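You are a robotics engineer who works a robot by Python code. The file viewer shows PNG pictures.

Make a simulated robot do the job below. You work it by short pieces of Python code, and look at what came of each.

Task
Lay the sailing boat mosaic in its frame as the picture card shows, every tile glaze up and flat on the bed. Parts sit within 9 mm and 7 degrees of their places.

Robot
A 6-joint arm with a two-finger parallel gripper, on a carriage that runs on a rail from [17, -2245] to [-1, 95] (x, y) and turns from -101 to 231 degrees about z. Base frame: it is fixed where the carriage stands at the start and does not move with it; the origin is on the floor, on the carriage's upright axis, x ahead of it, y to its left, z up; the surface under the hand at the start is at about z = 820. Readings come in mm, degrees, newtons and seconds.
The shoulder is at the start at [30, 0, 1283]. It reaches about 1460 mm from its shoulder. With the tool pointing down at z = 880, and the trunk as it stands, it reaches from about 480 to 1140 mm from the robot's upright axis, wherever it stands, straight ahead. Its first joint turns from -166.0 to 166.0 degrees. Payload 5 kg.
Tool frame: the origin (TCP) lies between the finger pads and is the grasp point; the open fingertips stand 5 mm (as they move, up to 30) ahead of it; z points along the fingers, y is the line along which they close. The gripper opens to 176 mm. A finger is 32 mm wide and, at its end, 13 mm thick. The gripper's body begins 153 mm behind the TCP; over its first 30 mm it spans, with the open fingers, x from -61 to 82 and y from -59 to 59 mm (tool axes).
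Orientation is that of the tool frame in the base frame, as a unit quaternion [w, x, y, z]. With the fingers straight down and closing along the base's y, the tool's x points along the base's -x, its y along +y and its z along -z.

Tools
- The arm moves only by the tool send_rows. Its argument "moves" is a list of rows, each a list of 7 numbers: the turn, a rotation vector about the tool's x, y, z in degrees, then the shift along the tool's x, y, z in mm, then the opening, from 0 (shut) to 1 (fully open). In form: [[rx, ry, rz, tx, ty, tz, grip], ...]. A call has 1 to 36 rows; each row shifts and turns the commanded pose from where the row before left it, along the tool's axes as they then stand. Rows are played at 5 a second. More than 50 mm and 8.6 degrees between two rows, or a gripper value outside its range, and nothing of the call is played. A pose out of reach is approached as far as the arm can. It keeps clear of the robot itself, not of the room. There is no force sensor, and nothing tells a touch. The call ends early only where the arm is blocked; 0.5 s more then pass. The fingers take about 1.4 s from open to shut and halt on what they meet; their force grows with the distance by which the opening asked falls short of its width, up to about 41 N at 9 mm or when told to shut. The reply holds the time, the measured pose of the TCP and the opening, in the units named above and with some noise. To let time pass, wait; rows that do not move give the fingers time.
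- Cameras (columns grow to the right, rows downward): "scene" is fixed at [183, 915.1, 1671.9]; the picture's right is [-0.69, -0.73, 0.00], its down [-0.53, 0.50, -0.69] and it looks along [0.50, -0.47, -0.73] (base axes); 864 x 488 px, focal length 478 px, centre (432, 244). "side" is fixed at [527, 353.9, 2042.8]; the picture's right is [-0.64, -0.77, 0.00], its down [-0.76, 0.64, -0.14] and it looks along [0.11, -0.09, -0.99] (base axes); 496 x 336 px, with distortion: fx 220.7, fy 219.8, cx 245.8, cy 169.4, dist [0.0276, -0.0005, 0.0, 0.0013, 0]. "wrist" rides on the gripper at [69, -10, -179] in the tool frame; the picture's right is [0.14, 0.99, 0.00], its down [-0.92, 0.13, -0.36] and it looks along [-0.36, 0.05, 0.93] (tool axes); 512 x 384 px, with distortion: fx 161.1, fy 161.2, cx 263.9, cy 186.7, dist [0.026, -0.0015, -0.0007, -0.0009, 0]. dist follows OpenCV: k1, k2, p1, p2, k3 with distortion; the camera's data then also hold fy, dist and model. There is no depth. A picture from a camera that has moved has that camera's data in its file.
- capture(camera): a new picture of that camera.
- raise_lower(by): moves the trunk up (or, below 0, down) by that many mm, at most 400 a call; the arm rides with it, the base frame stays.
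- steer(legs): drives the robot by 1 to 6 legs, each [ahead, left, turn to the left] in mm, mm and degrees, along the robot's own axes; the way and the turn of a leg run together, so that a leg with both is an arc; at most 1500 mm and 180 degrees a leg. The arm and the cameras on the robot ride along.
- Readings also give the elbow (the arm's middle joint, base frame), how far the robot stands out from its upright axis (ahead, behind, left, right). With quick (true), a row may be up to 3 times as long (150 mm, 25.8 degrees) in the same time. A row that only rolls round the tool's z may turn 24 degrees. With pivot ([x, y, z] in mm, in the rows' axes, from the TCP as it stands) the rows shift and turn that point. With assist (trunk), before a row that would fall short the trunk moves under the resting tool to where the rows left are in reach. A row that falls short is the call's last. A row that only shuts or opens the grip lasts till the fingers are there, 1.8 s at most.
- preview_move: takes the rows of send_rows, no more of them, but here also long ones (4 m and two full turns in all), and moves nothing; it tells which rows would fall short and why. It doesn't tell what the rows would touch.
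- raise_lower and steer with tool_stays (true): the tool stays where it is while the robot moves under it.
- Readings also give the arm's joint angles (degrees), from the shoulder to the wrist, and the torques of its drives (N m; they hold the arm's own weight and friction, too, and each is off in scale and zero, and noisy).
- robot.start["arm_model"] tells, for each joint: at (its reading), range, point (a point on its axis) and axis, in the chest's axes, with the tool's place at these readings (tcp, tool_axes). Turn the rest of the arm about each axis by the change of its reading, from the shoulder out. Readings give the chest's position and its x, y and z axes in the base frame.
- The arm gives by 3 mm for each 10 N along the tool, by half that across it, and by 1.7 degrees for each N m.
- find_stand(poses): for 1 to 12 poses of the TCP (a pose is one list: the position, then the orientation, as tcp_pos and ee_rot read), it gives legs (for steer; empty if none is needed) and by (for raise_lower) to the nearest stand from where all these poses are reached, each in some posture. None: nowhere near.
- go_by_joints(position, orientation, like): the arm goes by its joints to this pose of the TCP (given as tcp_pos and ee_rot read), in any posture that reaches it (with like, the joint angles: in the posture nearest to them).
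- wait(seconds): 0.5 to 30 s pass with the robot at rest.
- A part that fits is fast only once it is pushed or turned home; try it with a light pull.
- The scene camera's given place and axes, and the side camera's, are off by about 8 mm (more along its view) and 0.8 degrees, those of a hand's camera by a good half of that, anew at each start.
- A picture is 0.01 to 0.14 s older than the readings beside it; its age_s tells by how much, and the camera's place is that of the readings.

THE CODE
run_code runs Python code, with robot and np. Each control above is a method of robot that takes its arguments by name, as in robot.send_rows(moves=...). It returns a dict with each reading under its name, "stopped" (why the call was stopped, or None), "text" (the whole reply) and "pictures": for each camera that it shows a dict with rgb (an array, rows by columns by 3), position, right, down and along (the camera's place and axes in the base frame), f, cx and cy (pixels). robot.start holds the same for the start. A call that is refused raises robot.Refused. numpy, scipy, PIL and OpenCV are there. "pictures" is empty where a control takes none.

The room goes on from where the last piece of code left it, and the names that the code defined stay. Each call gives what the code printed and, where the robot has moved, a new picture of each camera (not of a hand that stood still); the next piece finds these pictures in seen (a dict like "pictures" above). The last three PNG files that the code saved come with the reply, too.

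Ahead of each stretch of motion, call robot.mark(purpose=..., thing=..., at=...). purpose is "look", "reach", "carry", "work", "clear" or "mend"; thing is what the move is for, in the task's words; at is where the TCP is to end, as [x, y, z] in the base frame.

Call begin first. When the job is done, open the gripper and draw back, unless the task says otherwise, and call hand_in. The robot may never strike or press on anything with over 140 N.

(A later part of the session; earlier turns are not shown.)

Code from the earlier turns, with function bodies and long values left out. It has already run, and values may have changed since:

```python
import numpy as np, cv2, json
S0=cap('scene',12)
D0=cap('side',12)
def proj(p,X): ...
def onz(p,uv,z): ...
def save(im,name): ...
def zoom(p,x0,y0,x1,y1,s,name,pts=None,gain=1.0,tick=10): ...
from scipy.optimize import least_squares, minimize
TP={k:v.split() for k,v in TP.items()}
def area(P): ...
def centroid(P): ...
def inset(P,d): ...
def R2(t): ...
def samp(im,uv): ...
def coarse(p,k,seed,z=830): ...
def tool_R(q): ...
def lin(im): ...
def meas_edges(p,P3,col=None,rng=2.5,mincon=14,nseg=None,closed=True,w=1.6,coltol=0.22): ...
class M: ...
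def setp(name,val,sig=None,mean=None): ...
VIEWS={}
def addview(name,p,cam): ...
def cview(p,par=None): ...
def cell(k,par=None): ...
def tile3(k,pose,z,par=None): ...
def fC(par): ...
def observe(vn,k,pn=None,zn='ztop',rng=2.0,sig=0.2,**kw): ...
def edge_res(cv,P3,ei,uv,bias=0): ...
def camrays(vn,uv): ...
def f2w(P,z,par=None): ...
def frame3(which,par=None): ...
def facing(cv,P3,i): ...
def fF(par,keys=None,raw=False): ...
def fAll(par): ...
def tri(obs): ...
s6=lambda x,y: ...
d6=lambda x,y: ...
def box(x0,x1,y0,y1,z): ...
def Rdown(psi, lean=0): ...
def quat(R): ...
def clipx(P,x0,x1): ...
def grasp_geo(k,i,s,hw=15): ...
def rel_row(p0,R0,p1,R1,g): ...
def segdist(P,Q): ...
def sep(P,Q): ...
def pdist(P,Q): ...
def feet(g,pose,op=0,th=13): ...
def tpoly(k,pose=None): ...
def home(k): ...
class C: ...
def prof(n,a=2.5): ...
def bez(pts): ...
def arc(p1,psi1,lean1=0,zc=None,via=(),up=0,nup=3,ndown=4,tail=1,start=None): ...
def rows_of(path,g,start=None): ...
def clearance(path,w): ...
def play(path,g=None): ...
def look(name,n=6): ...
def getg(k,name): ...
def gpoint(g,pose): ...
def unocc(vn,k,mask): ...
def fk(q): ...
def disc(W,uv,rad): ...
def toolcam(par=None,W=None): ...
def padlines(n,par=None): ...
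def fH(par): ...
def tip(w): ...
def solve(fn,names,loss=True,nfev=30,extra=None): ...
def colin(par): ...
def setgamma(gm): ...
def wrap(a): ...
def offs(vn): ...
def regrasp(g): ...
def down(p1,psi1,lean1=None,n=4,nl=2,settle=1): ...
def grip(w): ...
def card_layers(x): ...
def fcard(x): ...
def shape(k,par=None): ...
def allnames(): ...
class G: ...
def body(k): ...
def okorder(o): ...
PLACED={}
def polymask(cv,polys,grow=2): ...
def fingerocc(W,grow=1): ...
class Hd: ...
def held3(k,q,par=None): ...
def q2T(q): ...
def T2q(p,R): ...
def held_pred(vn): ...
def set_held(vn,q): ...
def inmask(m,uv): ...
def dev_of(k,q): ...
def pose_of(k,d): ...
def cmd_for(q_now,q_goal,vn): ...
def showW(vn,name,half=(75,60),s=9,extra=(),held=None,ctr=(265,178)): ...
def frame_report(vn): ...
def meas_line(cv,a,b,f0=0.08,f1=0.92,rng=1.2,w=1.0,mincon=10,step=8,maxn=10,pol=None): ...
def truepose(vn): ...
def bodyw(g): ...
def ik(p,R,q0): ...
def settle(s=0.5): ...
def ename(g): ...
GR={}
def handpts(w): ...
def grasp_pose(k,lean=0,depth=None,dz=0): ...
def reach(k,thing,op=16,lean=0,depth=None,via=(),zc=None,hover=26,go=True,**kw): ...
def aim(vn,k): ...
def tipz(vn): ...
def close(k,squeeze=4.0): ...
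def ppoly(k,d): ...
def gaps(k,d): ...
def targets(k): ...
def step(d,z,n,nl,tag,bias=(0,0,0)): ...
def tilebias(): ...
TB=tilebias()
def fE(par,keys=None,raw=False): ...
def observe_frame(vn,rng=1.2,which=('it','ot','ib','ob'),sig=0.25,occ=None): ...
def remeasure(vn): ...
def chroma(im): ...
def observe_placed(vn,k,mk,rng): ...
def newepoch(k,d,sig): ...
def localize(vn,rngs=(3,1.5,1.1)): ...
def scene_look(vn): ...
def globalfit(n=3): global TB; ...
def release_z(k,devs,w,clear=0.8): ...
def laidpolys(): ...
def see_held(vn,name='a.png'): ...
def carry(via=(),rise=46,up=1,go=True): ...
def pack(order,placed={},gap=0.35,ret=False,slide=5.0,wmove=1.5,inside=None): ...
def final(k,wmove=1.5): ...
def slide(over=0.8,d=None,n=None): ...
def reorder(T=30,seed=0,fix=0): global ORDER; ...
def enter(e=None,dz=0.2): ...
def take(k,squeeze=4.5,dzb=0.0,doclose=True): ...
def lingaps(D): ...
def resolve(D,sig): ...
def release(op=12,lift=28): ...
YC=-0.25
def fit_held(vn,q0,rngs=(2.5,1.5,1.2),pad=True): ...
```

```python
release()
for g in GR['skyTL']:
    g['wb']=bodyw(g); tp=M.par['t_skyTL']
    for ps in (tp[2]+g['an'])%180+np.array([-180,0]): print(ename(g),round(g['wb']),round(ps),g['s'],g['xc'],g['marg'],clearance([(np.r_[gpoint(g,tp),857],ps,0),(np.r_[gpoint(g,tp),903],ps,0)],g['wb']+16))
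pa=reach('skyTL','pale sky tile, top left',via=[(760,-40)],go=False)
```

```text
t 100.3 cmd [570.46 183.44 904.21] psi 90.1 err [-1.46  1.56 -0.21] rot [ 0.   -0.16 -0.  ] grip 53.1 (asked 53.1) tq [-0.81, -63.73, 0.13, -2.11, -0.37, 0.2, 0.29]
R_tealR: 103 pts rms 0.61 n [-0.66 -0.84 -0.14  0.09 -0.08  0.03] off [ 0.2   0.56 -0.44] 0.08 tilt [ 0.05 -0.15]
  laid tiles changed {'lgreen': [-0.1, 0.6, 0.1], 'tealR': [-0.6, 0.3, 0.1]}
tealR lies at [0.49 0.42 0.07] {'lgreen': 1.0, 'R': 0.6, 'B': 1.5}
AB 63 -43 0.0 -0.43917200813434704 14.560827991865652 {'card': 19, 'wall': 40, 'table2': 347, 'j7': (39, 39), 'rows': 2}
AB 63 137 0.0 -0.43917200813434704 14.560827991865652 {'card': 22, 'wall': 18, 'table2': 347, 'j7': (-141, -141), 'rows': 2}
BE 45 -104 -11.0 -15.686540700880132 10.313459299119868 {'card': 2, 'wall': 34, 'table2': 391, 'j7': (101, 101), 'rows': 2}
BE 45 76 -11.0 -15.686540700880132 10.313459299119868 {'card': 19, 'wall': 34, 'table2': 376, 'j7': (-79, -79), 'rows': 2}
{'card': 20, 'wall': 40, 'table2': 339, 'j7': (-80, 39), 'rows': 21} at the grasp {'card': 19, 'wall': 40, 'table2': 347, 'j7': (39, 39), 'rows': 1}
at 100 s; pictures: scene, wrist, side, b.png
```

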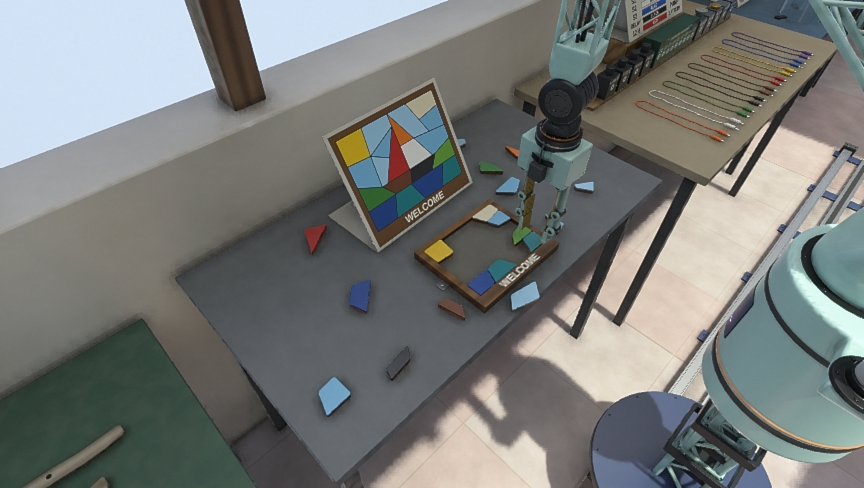

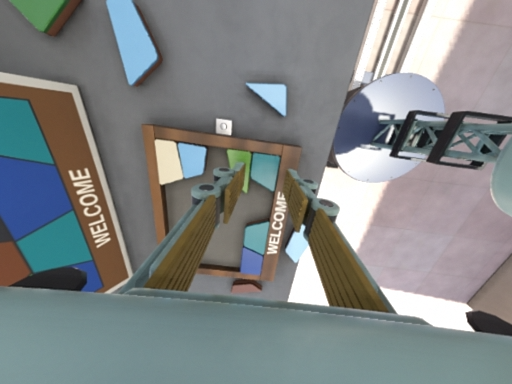

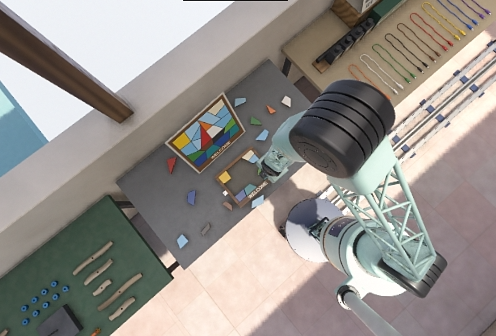

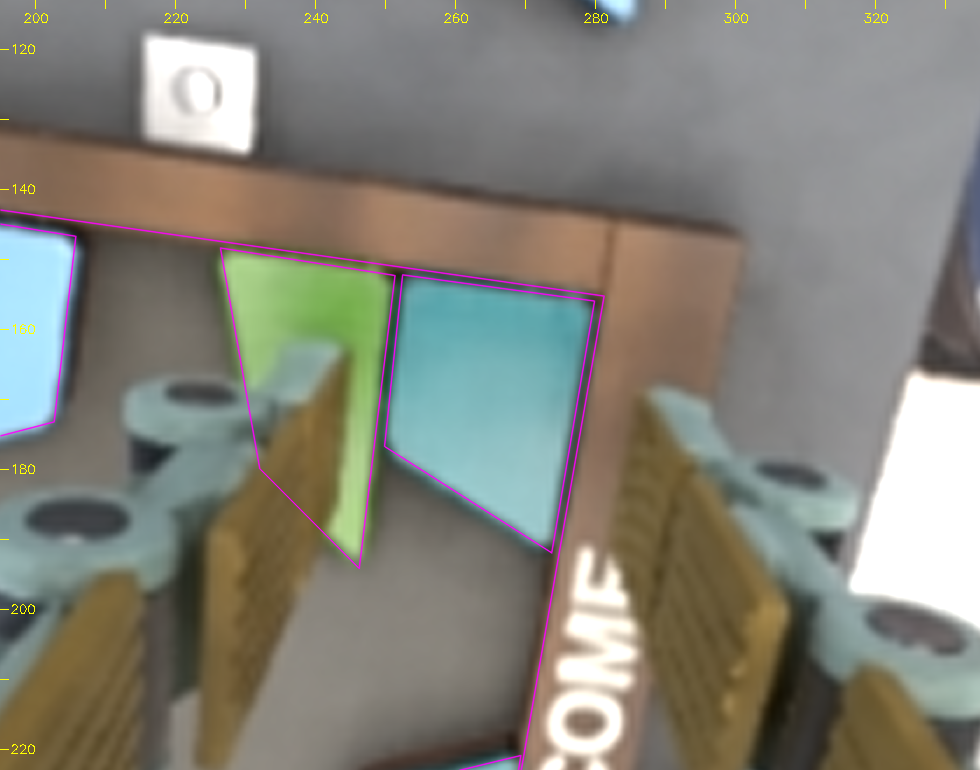

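```python
globalfit()
cs=cview(S0); cd=cview(D0)
CARD=np.array([tri([(cs,s6(*a)),(cd,d6(*b))]) for a,b in(((73,398),(325,555)),((747,45),(678,247)),((978,678),(813,486)),((408,1095),(535,742)))]); print(CARD)
reach('skyTL','pale sky tile, top left',via=[(760,-50)])
```

```text
10.8 0.85 [('c_wrist', array([ 0.82,  0.69,  3.56, -0.35, -0.3 , -0.2 ])), ('ztop', array([831.41])), ('zwall', array([841.82])), ('zbed', array([829.84])), ('ztab', array([818.63])), ('zpl', array([843.35])), ('frs', array([241.52, 181.32,  15.63,  15.36,  15.5 ,  27.58])), ('fr', array([639.44, 279.2 , -89.58]))] [1.0] [0.87]
{'tealM': [0.1, -1.0, 0.3], 'lgreen': [0.3, 0.8, -0.4], 'yellow': [-0.7, 0.9, 0.4], 'navyL': [-1.4, -0.1, -0.1], 'cream': [0.1, 0.9, 0.2], 'skyR': [-0.8, 0.2, -0.6], 'tealR': [0.4, 0.4, 0.1]}
[[ 966.38  476.16 1083.76]
 [ 984.5   117.54 1083.42]
 [ 834.95  109.47  822.61]
 [ 814.89  469.3   823.32]]
{'card': 23, 'wall': 40, 'table2': 335, 'j7': (-80, 39), 'rows': 21} at the grasp {'card': 22, 'wall': 40, 'table2': 348, 'j7': (39, 39), 'rows': 1}
t 104.8 cmd [992.13  18.18 882.77] psi -43.2 err [-2.23 -0.98 -1.17] rot [0.04 0.11 0.08] grip 79.1 (asked 79.3) tq [-0.63, -96.6, 1.0, -16.17, -0.1, 0.18, 0.25]
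A_skyTL: 72 pts rms 0.98 n [ 0.55  0.27 -0.86  0.12  0.08  0.09] off [-0.65 -0.96 -1.3 ] 0.17 tilt [0.22 0.08]
tile moved by [0.01 0.01 0.02] res [ 0.1  0.   0.2  0.2  0.1  0.1  0.3  0.2  0.3  0.1 -0.4 -0.3  0.   0.3  0.3  0.3  0.2] off (array([-0.64, -0.95, -1.28]), np.float64(0.16940360446358227))
at 105 s; pictures: scene, wrist, side, a.png
```

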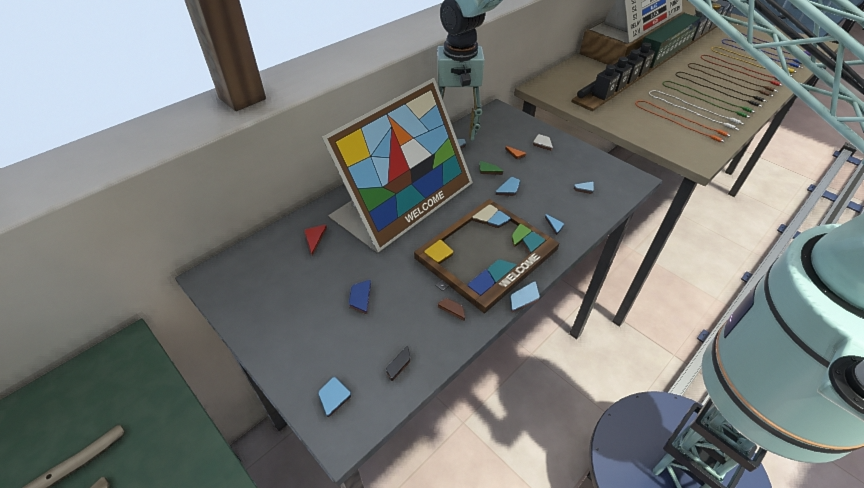

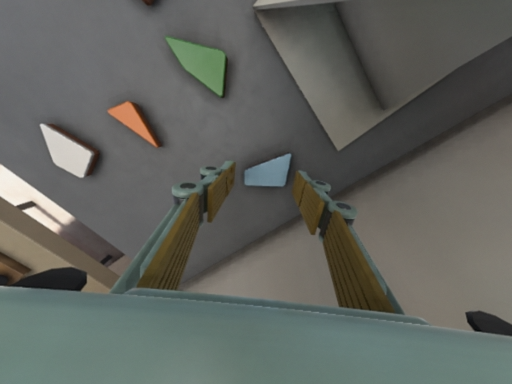

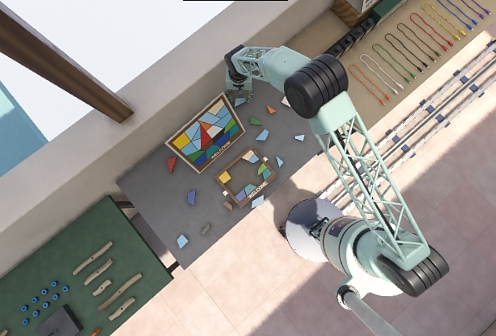

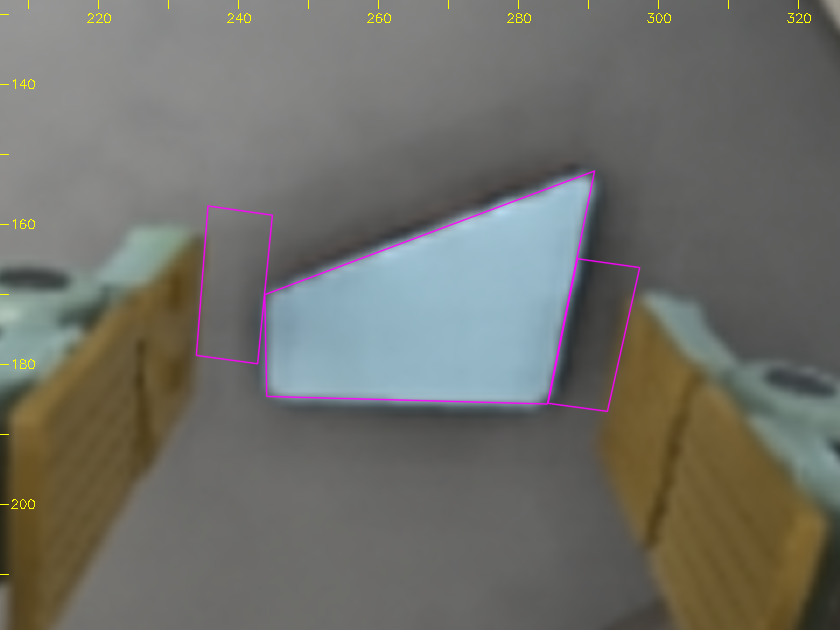

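```python
take('skyTL')
carry(via=[(770,-50)])
```

```text
t 106.0 cmd [992.79  19.15 858.05] psi -43.3 err [-2.19  0.25 -1.75] rot [0.04 0.11 0.24] grip 79.1 (asked 79.3) tq [-0.08, -97.46, 0.35, -14.67, -0.5, 0.18, 0.48]
B_skyTL: 72 pts rms 1.06 n [-0.7   0.75 -0.4   0.12  0.    0.13] off [ 0.23  0.22 -1.45] 0.35 tilt [0.27 0.07]
at the grasp: error (tool axes) [0.04 1.38 0.18] yaw 0.18 depth 4.67
t 106.7 cmd [992.79  19.15 858.05] psi -43.3 err [-2.69 -0.15 -1.85] rot [0.04 0.11 0.24] grip 62.9 (asked 57.8) tq [-0.81, -97.44, 0.73, -13.56, -0.2, 0.16, 0.25]
width model 63.31 read 62.9
shifted by [0.17 0.48 0.07] held 22 pts, edges [0.07, 0.02, None, 0.02] bias [0.37 0.41] rms 0.08 pad [0.01 0.11] depth 4.78
entry clearances {'skyTL': 2.8, 'navyM': 1.5, 'black': 2.8, 'skypar': 2.8, 'dgreen': 2.8, 'brown': 2.8, 'skypent': 2.0, 'white': 2.8, 'skyL': 2.5, 'orange': 2.2, 'red': 2.8, 'skytri': 2.8, 'skyslim': 2.2}
final [-1.56  0.31  0.41] {'yellow': 0.3, 'T': 0.4} entry [ 0.62 -2.14  0.41] {'yellow': 2.8, 'T': 2.8} pushes {'tealM': [-0.0, 0.0, -0.3]}
release z 849.8747491143107
{'card': 21, 'wall': 40, 'table2': 349, 'j7': (24, 39), 'rows': 16}
t 110.1 cmd [706.61 311.59 885.99] psi -5.6 err [-4.11  0.01  0.71] rot [-0.23 -0.1  -0.11] grip 62.9 (asked 57.8) tq [-0.53, -77.1, 1.22, -6.41, -0.23, 0.46, 0.2]
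H_skyTL: 204 pts rms 0.73 n [-0.42  0.19  0.16  0.01  0.1  -0.02] off [-2.42 -0.46  0.08] -0.11 tilt [-0.08 -0.05]
  laid tiles changed {'lgreen': [0.4, 0.2, 0.3], 'navyL': [-0.0, -0.3, 0.1]}
  slip [ 0.19 -0.02  0.18] held 22 pts, edges [0.1, 0.0, None, 0.01] bias [0.3  0.43] rms 0.14 pad [ 0.01 -0.06]
  dev [ 1.02 -4.3   0.26] gaps {'yellow': 3.2, 'T': 5.1} top z 860.97 release z 849.87
at 110 s; pictures: scene, wrist, side, a.png
```

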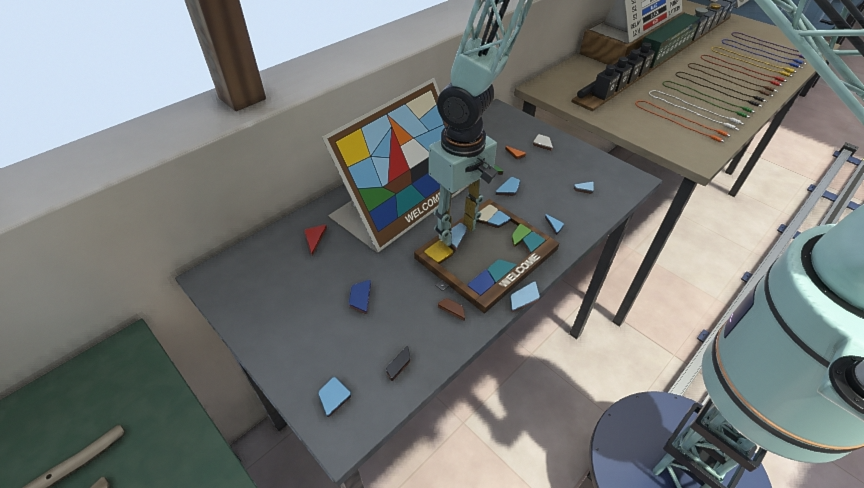

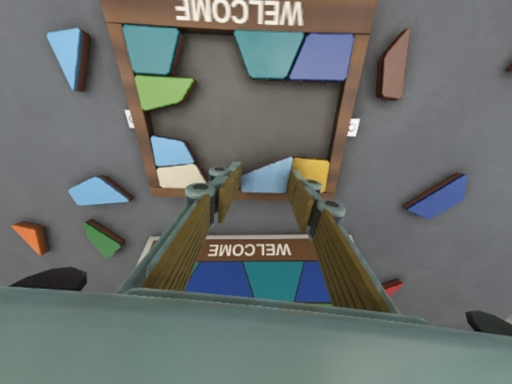

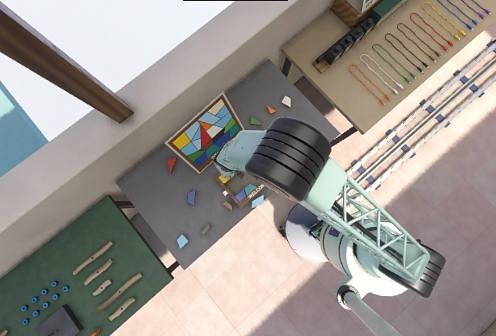

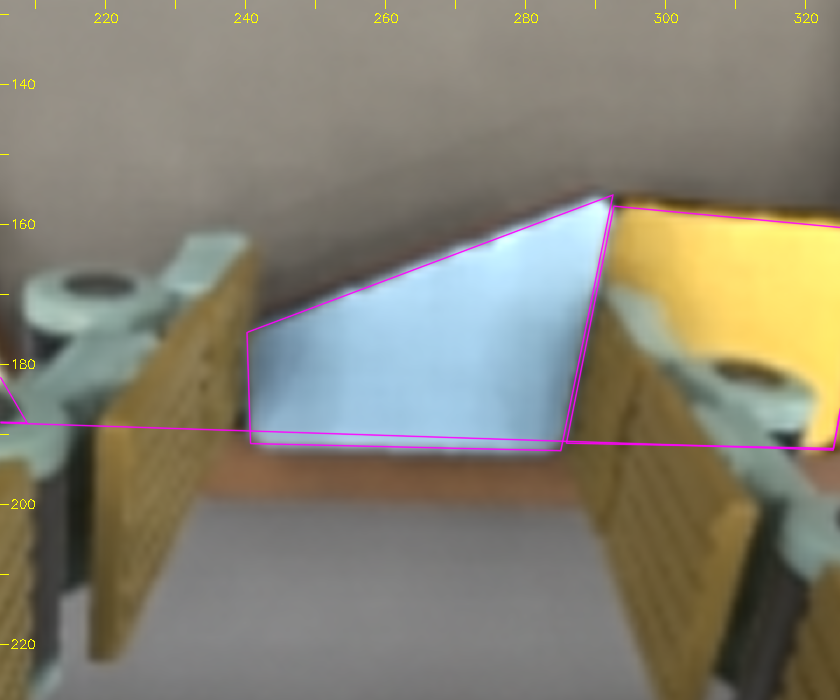

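```python
enter([1.0,-3.2,0.1])
final('skyTL'); dd=slide(0.8,d=[-2.0,1.0,0])
```

```text
step [ -0.41   0.38 -10.25] -0.3
t 111.0 cmd [706.19 311.97 875.73] psi -5.9 err [-2.39 -0.77  0.37] rot [-0.11  0.01  0.2 ] grip 62.9 (asked 57.8) tq [-0.39, -77.51, 0.66, -6.36, -0.47, -0.03, 0.47]
I_skyTL: 206 pts rms 0.72 n [-0.63  0.82  0.2  -0.   -0.04  0.08] off [-1.85 -0.91 -0.46] 0.24 tilt [-0.01 -0.06]
  slip [-0.09  0.04 -0.09] held 22 pts, edges [0.22, -0.02, None, 0.02] bias [0.27 0.48] rms 0.15 pad [0.04 0.03]
  dev [ 1.05 -4.23  0.24] gaps {'yellow': 3.2, 'T': 5.1} top z 850.18 release z 849.87
missed by [ 0.05 -1.03  0.14] 0.1
entry clearances {'navyM': 1.5, 'black': 2.8, 'skypar': 2.8, 'dgreen': 2.8, 'brown': 2.8, 'skypent': 2.2, 'white': 2.8, 'skyL': 2.6, 'orange': 2.2, 'red': 2.8, 'skytri': 2.8, 'skyslim': 2.2}
final [-1.59  0.28  0.42] {'yellow': 0.3, 'T': 0.4} pushes {'tealM': [0.0, 0.0, -0.3], 'skyR': [0.0, 0.6, 0.0], 'tealR': [0.5, 0.0, 0.0]}
step [5.87 3.5  0.  ] -0.45
t 111.9 cmd [712.06 315.47 875.73] psi -6.4 err [-3.16 -1.67 -0.43] rot [0.  0.  0.3] grip 62.9 (asked 57.8) tq [-3.52, -76.92, 0.71, -10.03, -0.05, -1.4, 0.42]
J_skyTL: 204 pts rms 0.70 n [ 0.04 -0.13  0.69 -0.01  0.01  0.08] off [-2.52 -1.69 -0.45] 0.30 tilt [-0.02  0.02]
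  slip [ 0.03 -0.06  0.03] held 22 pts, edges [0.03, 0.02, None, 0.02] bias [0.32 0.43] rms 0.10 pad [-0.01 -0.  ]
  dev [-1.57  1.04  0.05] gaps {'yellow': -0.2, 'T': 0.1} top z 850.18 release z 849.87
missed by [ 0.83 -0.65  0.05] 0.01
at 112 s; pictures: scene, wrist, side, a.png
```

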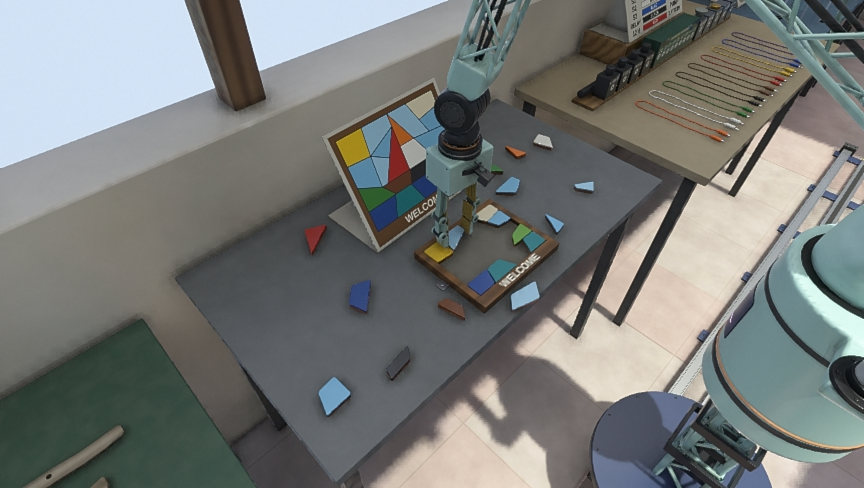

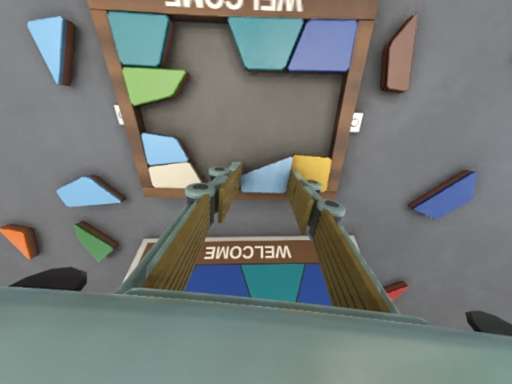

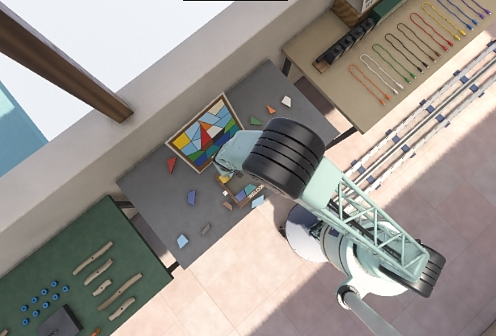

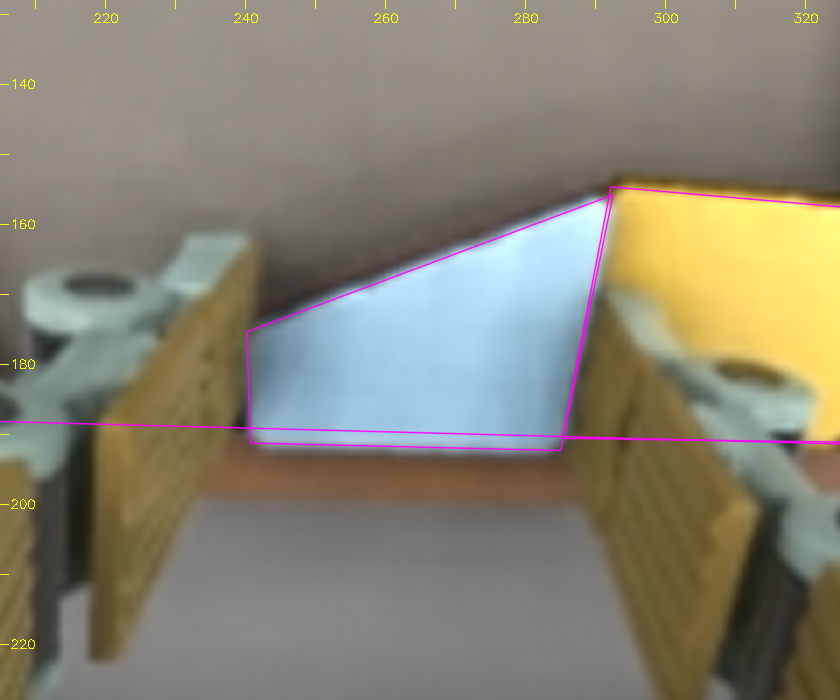

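```python
def topview(vn,name='c.png',s=4.5,lines=True,z=None):
    cv=cview(VIEWS[vn]); z=z or M.par['zpl'][0]; u=np.arange(-140,140,1/s); v=np.arange(112,-122,-1/s)
    uv=proj(cv,f2w(np.stack(np.meshgrid(u,v),-1),z)).astype(np.float32)
    im=np.clip(cv2.remap(cv['img'],uv[...,0],uv[...,1],cv2.INTER_CUBIC)*1.15,0,255).astype(np.uint8).copy()
    if lines:
        for P in [ppoly(k,d) for k,d in PLACED.items()]+[np.array([[-1,-1],[1,-1],[1,1],[-1,1]])*[G.W/2,G.H/2]]:
            cv2.polylines(im,[np.round((P-[-140,112])*[s,-s]*16).astype(np.int32)],True,(255,0,255),1,cv2.LINE_AA,4)
    if name: save(im,name)
    return im
release(); topview('R_skyTL','b.png',lines=False); topview('R_skyTL','c.png')
print({k:v.round(1).tolist() for k,v in PLACED.items()})
reach('navyM','navy water tile, middle')
```

```text
t 114.1 cmd [712.06 315.47 903.73] psi -6.4 err [-3.46  0.23 -1.23] rot [-0.11  0.12  0.3 ] grip 74.7 (asked 74.9) tq [0.77, -78.11, 0.24, -7.01, -0.32, 0.45, 0.38]
R_skyTL: 213 pts rms 0.71 n [-0.43  0.4   0.05  0.04  0.06  0.12] off [-1.33 -0.44 -1.83] 0.33 tilt [-0.06  0.07]
  laid tiles changed {'skyTL': [0.8, -0.7, 0.5]}
skyTL lies at [-0.79  0.32  0.52] {'yellow': 1.0, 'T': 0.2}
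{'tealM': [0.1, -1.0, 0.3], 'lgreen': [0.8, 1.1, -0.1], 'yellow': [-0.8, 1.0, 0.2], 'navyL': [-1.4, -0.5, 0.1], 'cream': [0.1, 0.9, 0.2], 'skyR': [-1.0, 0.4, -0.7], 'tealR': [0.1, 0.5, 0.5], 'skyTL': [-0.8, 0.3, 0.5]}
{'card': 75, 'wall': 279, 'table2': 647, 'j7': (26, 79), 'rows': 11} at the grasp {'card': 114, 'wall': 279, 'table2': 921, 'j7': (79, 79), 'rows': 1}
t 116.5 cmd [741.07 584.31 882.9 ] psi -44.4 err [-3.07  0.09 -2.1 ] rot [-0.3  -0.13  0.24] grip 56.8 (asked 57.0) tq [-0.3, -90.2, 0.47, -13.32, -0.18, 0.27, 0.23]
A_navyM: 79 pts rms 1.54 n [-0.37  0.76 -0.34 -0.23  0.07  0.17] off [-1.48  0.36 -1.24] 0.24 tilt [-0.33 -0.24]
tile moved by [-0.17  0.16 -0.06] res [-0.6 -0.4 -0.3  0.5 -0.3 -0.3 -0.2 -0.1 -0.4 -0.4  0.4 -0.5 -0.6 -0.4 -0.8 -0.7 -0.6 -0.7 -0.4 -0.5] off (array([-1.65,  0.49, -1.19]), np.float64(0.2866533687544006))
at 116 s; pictures: scene, wrist, side, b.png, c.png, a.png
```

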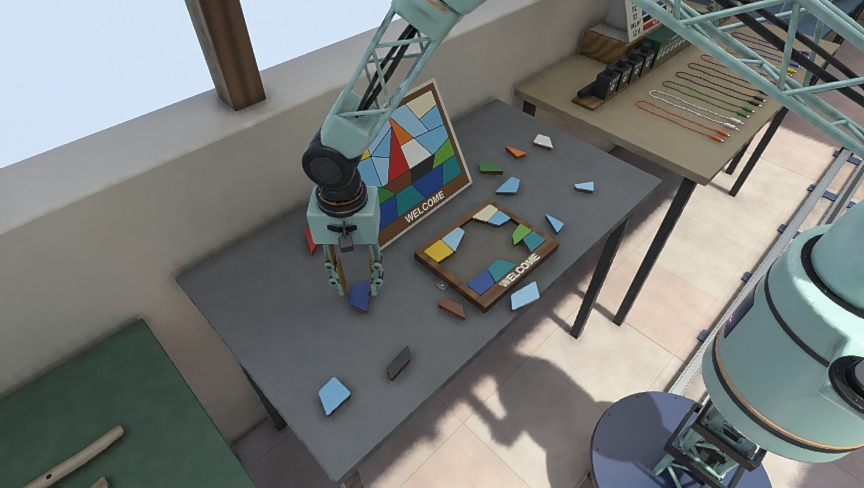

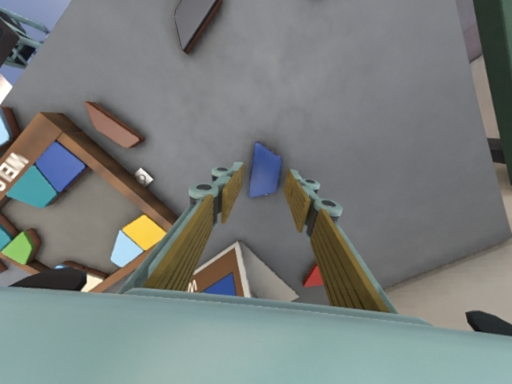

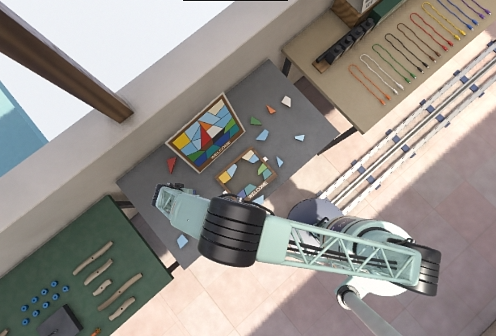

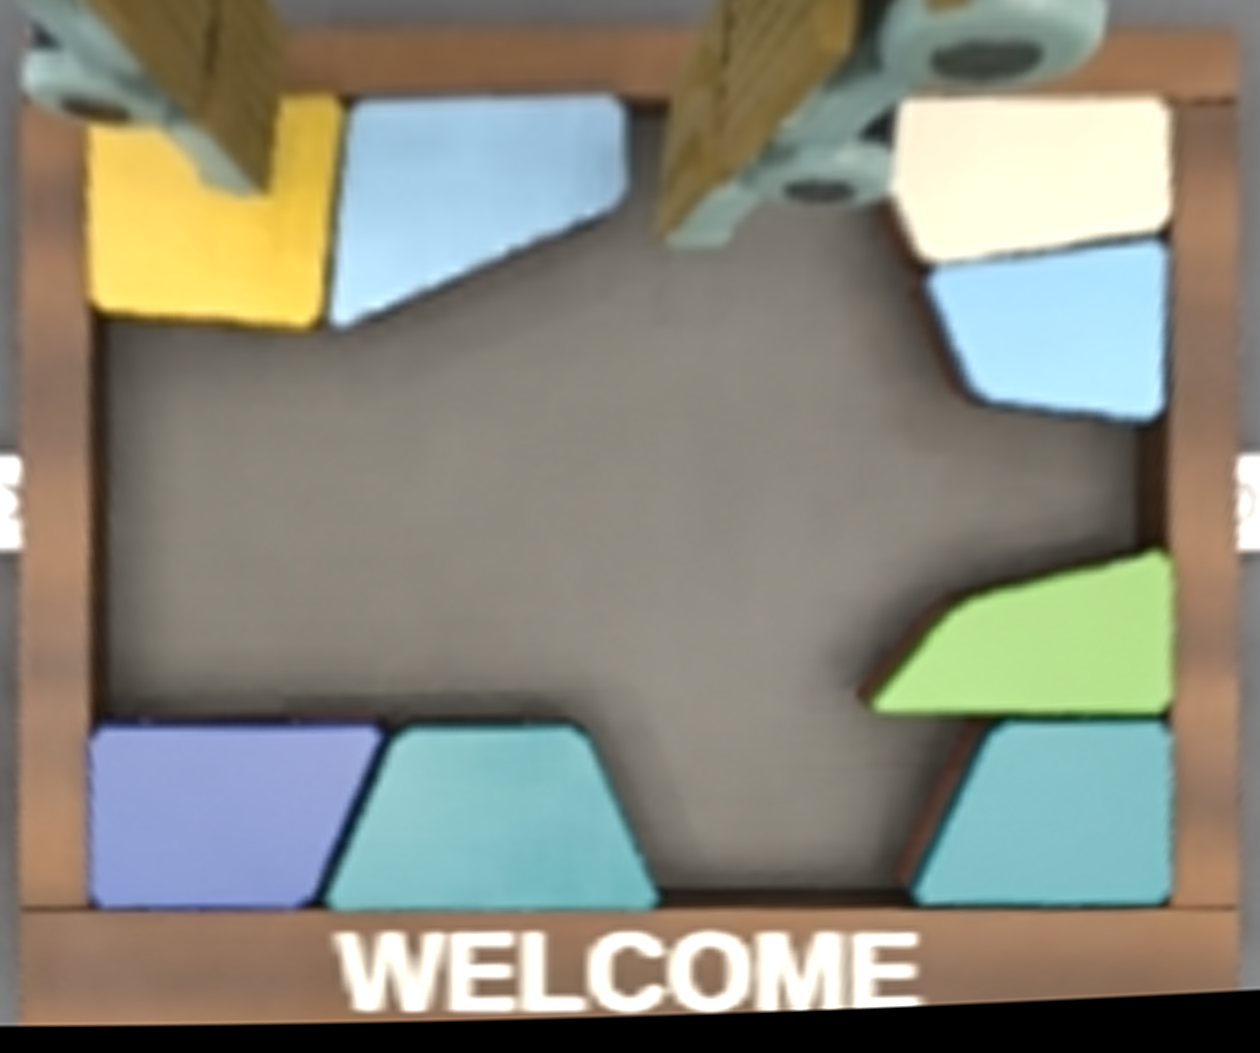

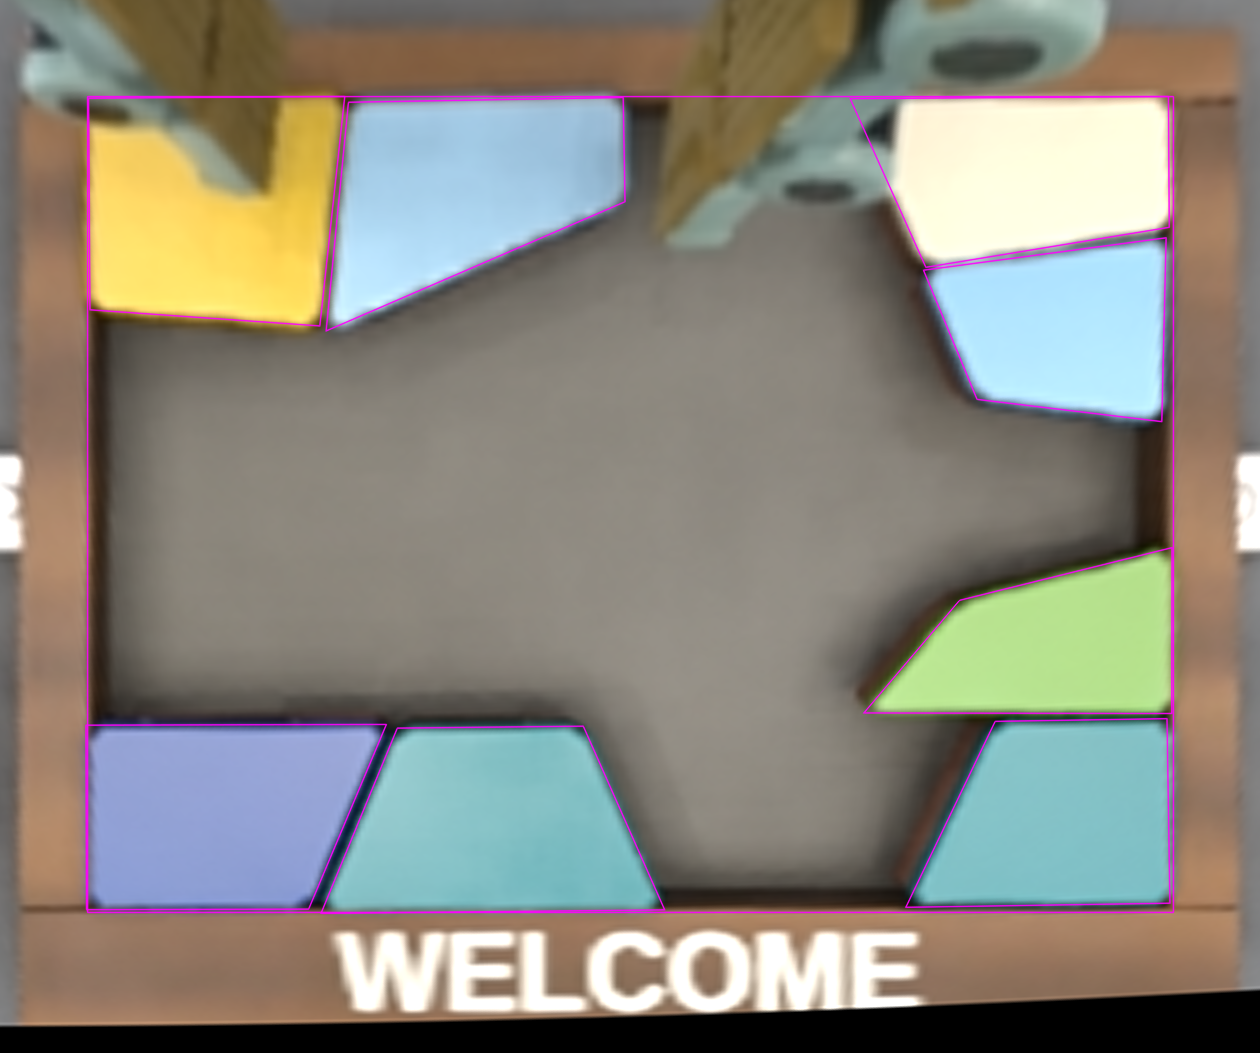

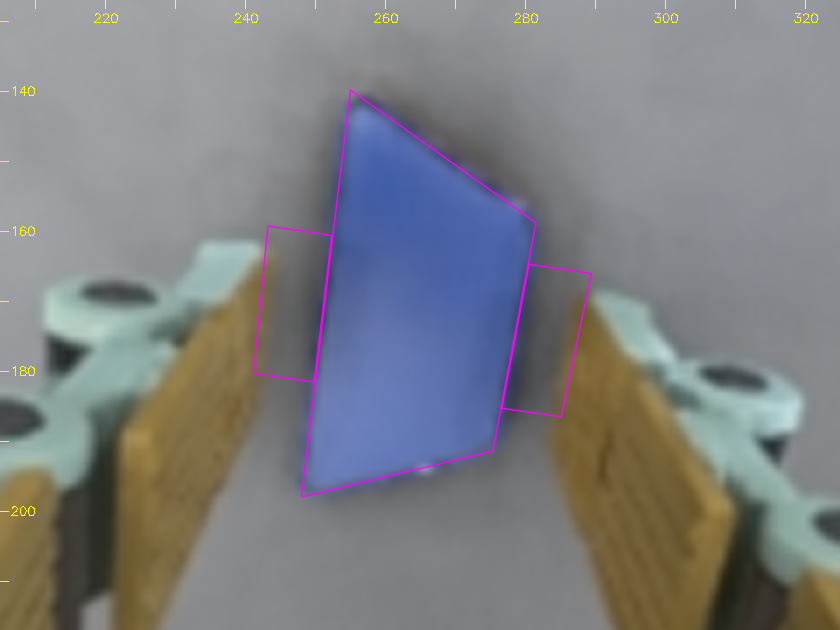

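```python
take('navyM')
C.offF=np.array([-1.5,-0.5,-0.5])
carry()
```

```text
t 117.6 cmd [742.56 583.98 858.09] psi -44.7 err [-4.86 -1.98 -0.99] rot [-0.41 -0.08  0.08] grip 56.8 (asked 57.0) tq [-2.6, -90.86, 0.75, -11.53, -0.45, 0.28, 0.32]
B_navyM: 67 pts rms 1.09 n [-0.61 -0.25 -0.54 -0.22  0.09 -0.05] off [-1.57 -0.8  -0.76] 0.18 tilt [-0.41 -0.34]
at the grasp: error (tool axes) [-0.69 -0.83 -0.42] yaw -0.1 depth 4.07
t 118.5 cmd [742.56 583.98 858.09] psi -44.7 err [-4.96 -1.98 -0.59] rot [-0.41 -0.08  0.08] grip 40.9 (asked 35.5) tq [0.23, -87.89, 0.98, -10.88, -0.39, 0.48, 0.4]
width model 41.0 read 40.9
shifted by [-0.45 -1.16 -0.01] held 24 pts, edges [0.06, None, 0.06, 0.01] bias [0.02 0.31] rms 0.35 pad [ 0.04 -0.1 ] depth 3.66
entry clearances {'navyM': 1.2, 'black': 2.8, 'skypar': 2.8, 'dgreen': 2.8, 'brown': 2.8, 'skypent': 2.2, 'white': 2.8, 'skyL': 2.8, 'orange': 1.9, 'red': 2.8, 'skytri': 2.8, 'skyslim': 2.2}
final [-0.18 -0.8  -0.  ] {'tealM': 0.5, 'lgreen': 2.9, 'tealR': 0.4, 'B': 0.3} entry [-0.18  0.94  0.  ] {'tealM': 1.2, 'lgreen': 1.2, 'tealR': 1.2, 'B': 2.1} pushes {'skyR': [0.0, 0.5, 0.0]}
release z 848.7593859417887
{'card': 108, 'wall': 277, 'table2': 585, 'j7': (-74, 79), 'rows': 22}
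t 123.1 cmd [573.08 244.46 887.73] psi 90.1 err [-2.08  0.94 -0.93] rot [-0.16  0.16  0.1 ] grip 40.9 (asked 35.5) tq [-1.3, -67.44, -0.28, -1.5, -0.26, 0.23, 0.41]
H_navyM: 120 pts rms 0.67 n [-0.05 -0.56 -0.15 -0.11 -0.09  0.02] off [-0.58 -0.39 -1.  ] 0.09 tilt [0.06 0.12]
  slip [-0.19  0.15  0.01] held 24 pts, edges [0.17, None, 0.08, -0.16] bias [0.12 0.42] rms 0.39 pad [ 0.23 -0.1 ]
  dev [ 0.04  1.84 -0.04] gaps {'tealM': 1.8, 'lgreen': 0.3, 'tealR': 1.4, 'B': 3.0} top z 860.39 release z 848.76
at 123 s; pictures: scene, wrist, side, a.png
```

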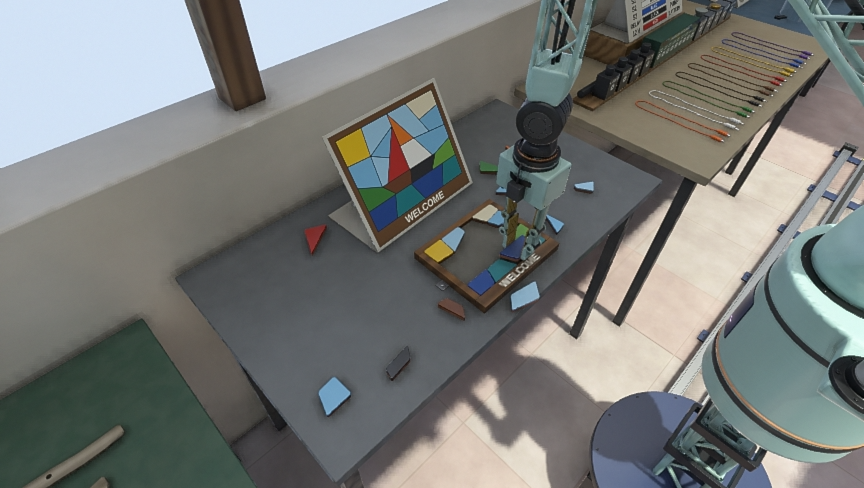

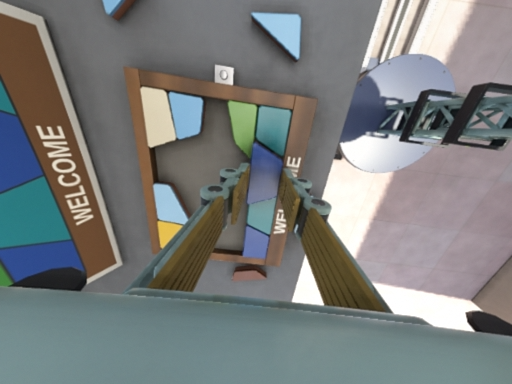

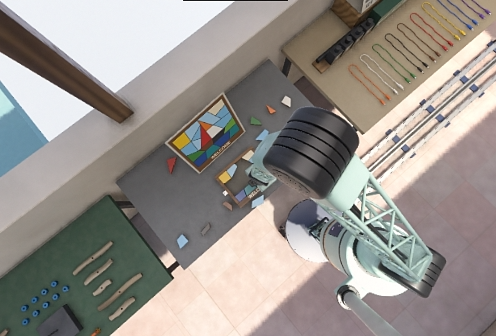

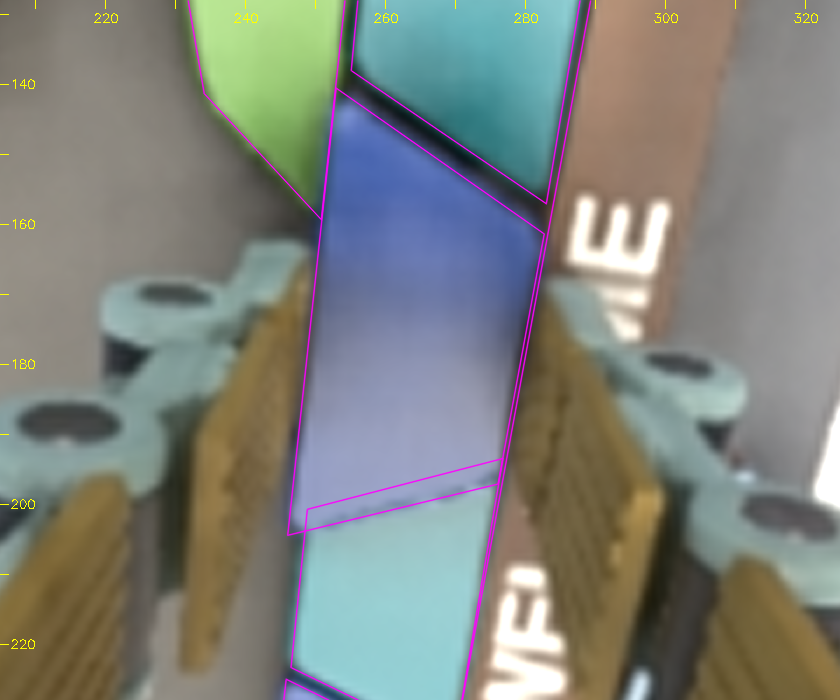

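```python
Hd.e=np.array([-0.18,0.85,0.])
dd=step(Hd.e,857.6,2,2,'K',bias=(-0.25,0.5,0))
```

```text
step [-1.24  0.71 -2.79] 0.08
t 123.9 cmd [571.84 245.17 884.94] psi 90.2 err [-2.34  1.13 -1.54] rot [-0.    0.16  0.02] grip 40.9 (asked 35.5) tq [-1.41, -68.96, 0.16, -2.16, -0.35, 0.13, 0.31]
K_navyM: 116 pts rms 0.66 n [ 0.75 -1.51 -0.41 -0.18 -0.04 -0.08] off [-0.39 -0.6  -1.07] -0.00 tilt [0.08 0.18]
  slip [0.03 0.07 0.03] held 24 pts, edges [0.14, None, 0.06, -0.11] bias [0.13 0.44] rms 0.34 pad [ 0.19 -0.13]
  dev [-0.53  0.82 -0.03] gaps {'tealM': 0.8, 'lgreen': 1.3, 'tealR': 1.4, 'B': 1.9} top z 857.53 release z 848.76
missed by [-0.35 -0.03 -0.03] -0.07
at 124 s; pictures: scene, wrist, side, a.png
```

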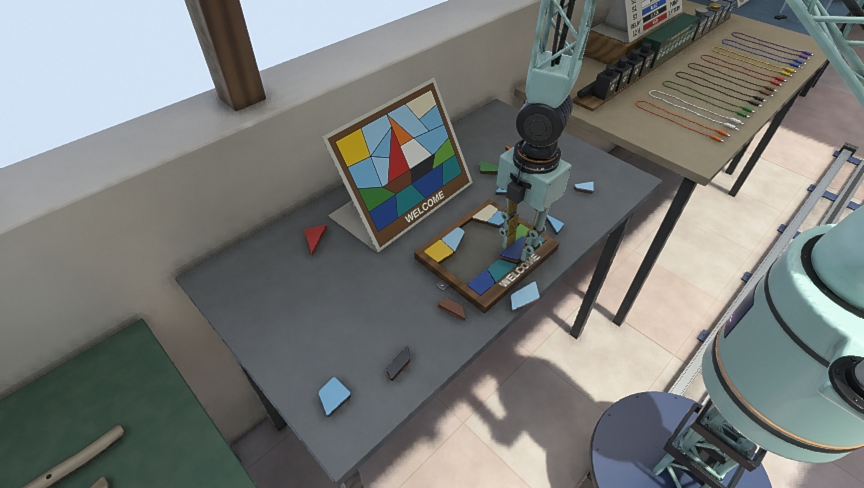

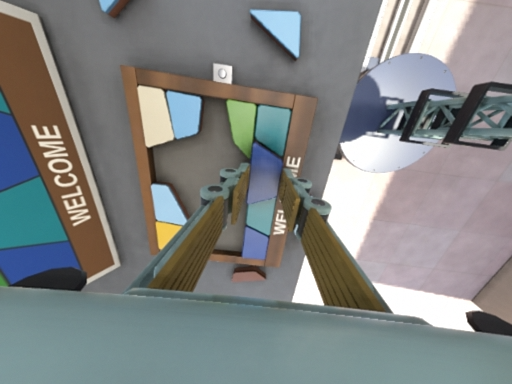

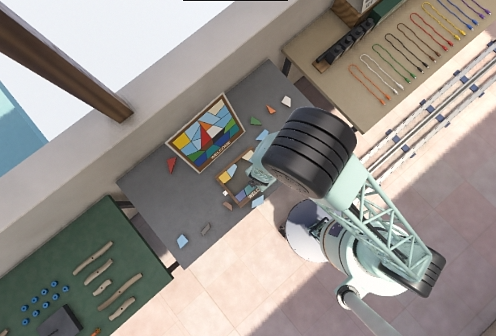

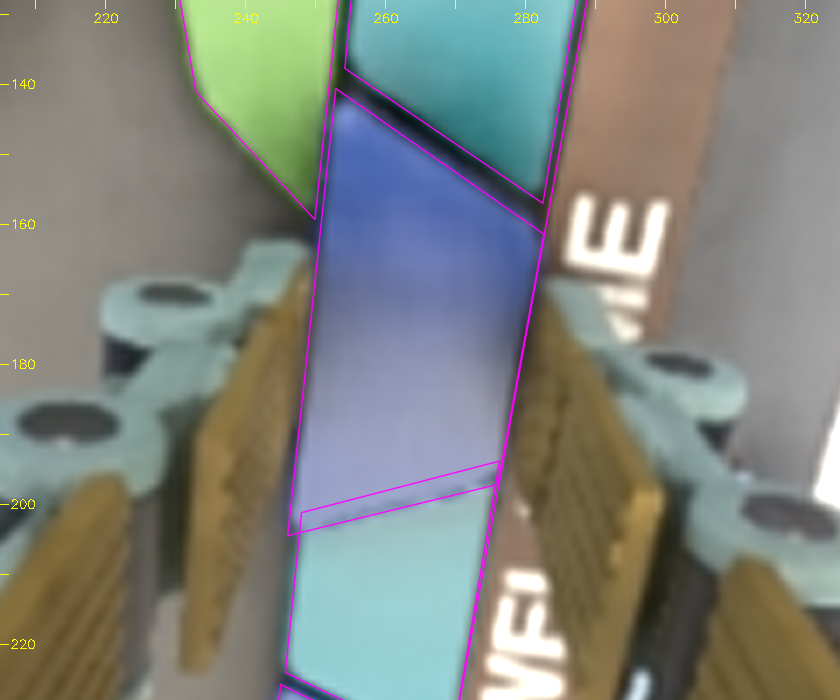

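```python
dd=step(np.array([-0.53,0.82,-0.03]),Hd.z+0.2,3,2,'I',bias=(0,0,-0.2))
```

```text
step [-0.   -0.   -8.77] 0.01
t 125.0 cmd [571.84 245.16 876.16] psi 90.2 err [-2.84  0.54 -0.66] rot [-0.16  0.16 -0.07] grip 40.9 (asked 35.5) tq [-1.74, -69.28, 0.76, -1.21, -0.24, 0.21, 0.24]
I_navyM: 115 pts rms 0.67 n [-0.39 -2.25  0.45 -0.15 -0.02  0.05] off [-1.17 -0.16 -0.72] -0.03 tilt [0.13 0.2 ]
  slip [0.05 0.03 0.02] held 23 pts, edges [0.11, None, 0.09, -0.03] bias [0.13 0.55] rms 0.33 pad [ 0.15 -0.15]
  dev [-1.    0.09 -0.03] gaps {'tealM': 0.1, 'lgreen': 2.0, 'tealR': 1.5, 'B': 1.2} top z 849.11 release z 848.76
missed by [-0.47 -0.73 -0.  ] 0.15
at 125 s; pictures: scene, wrist, side, a.png
```

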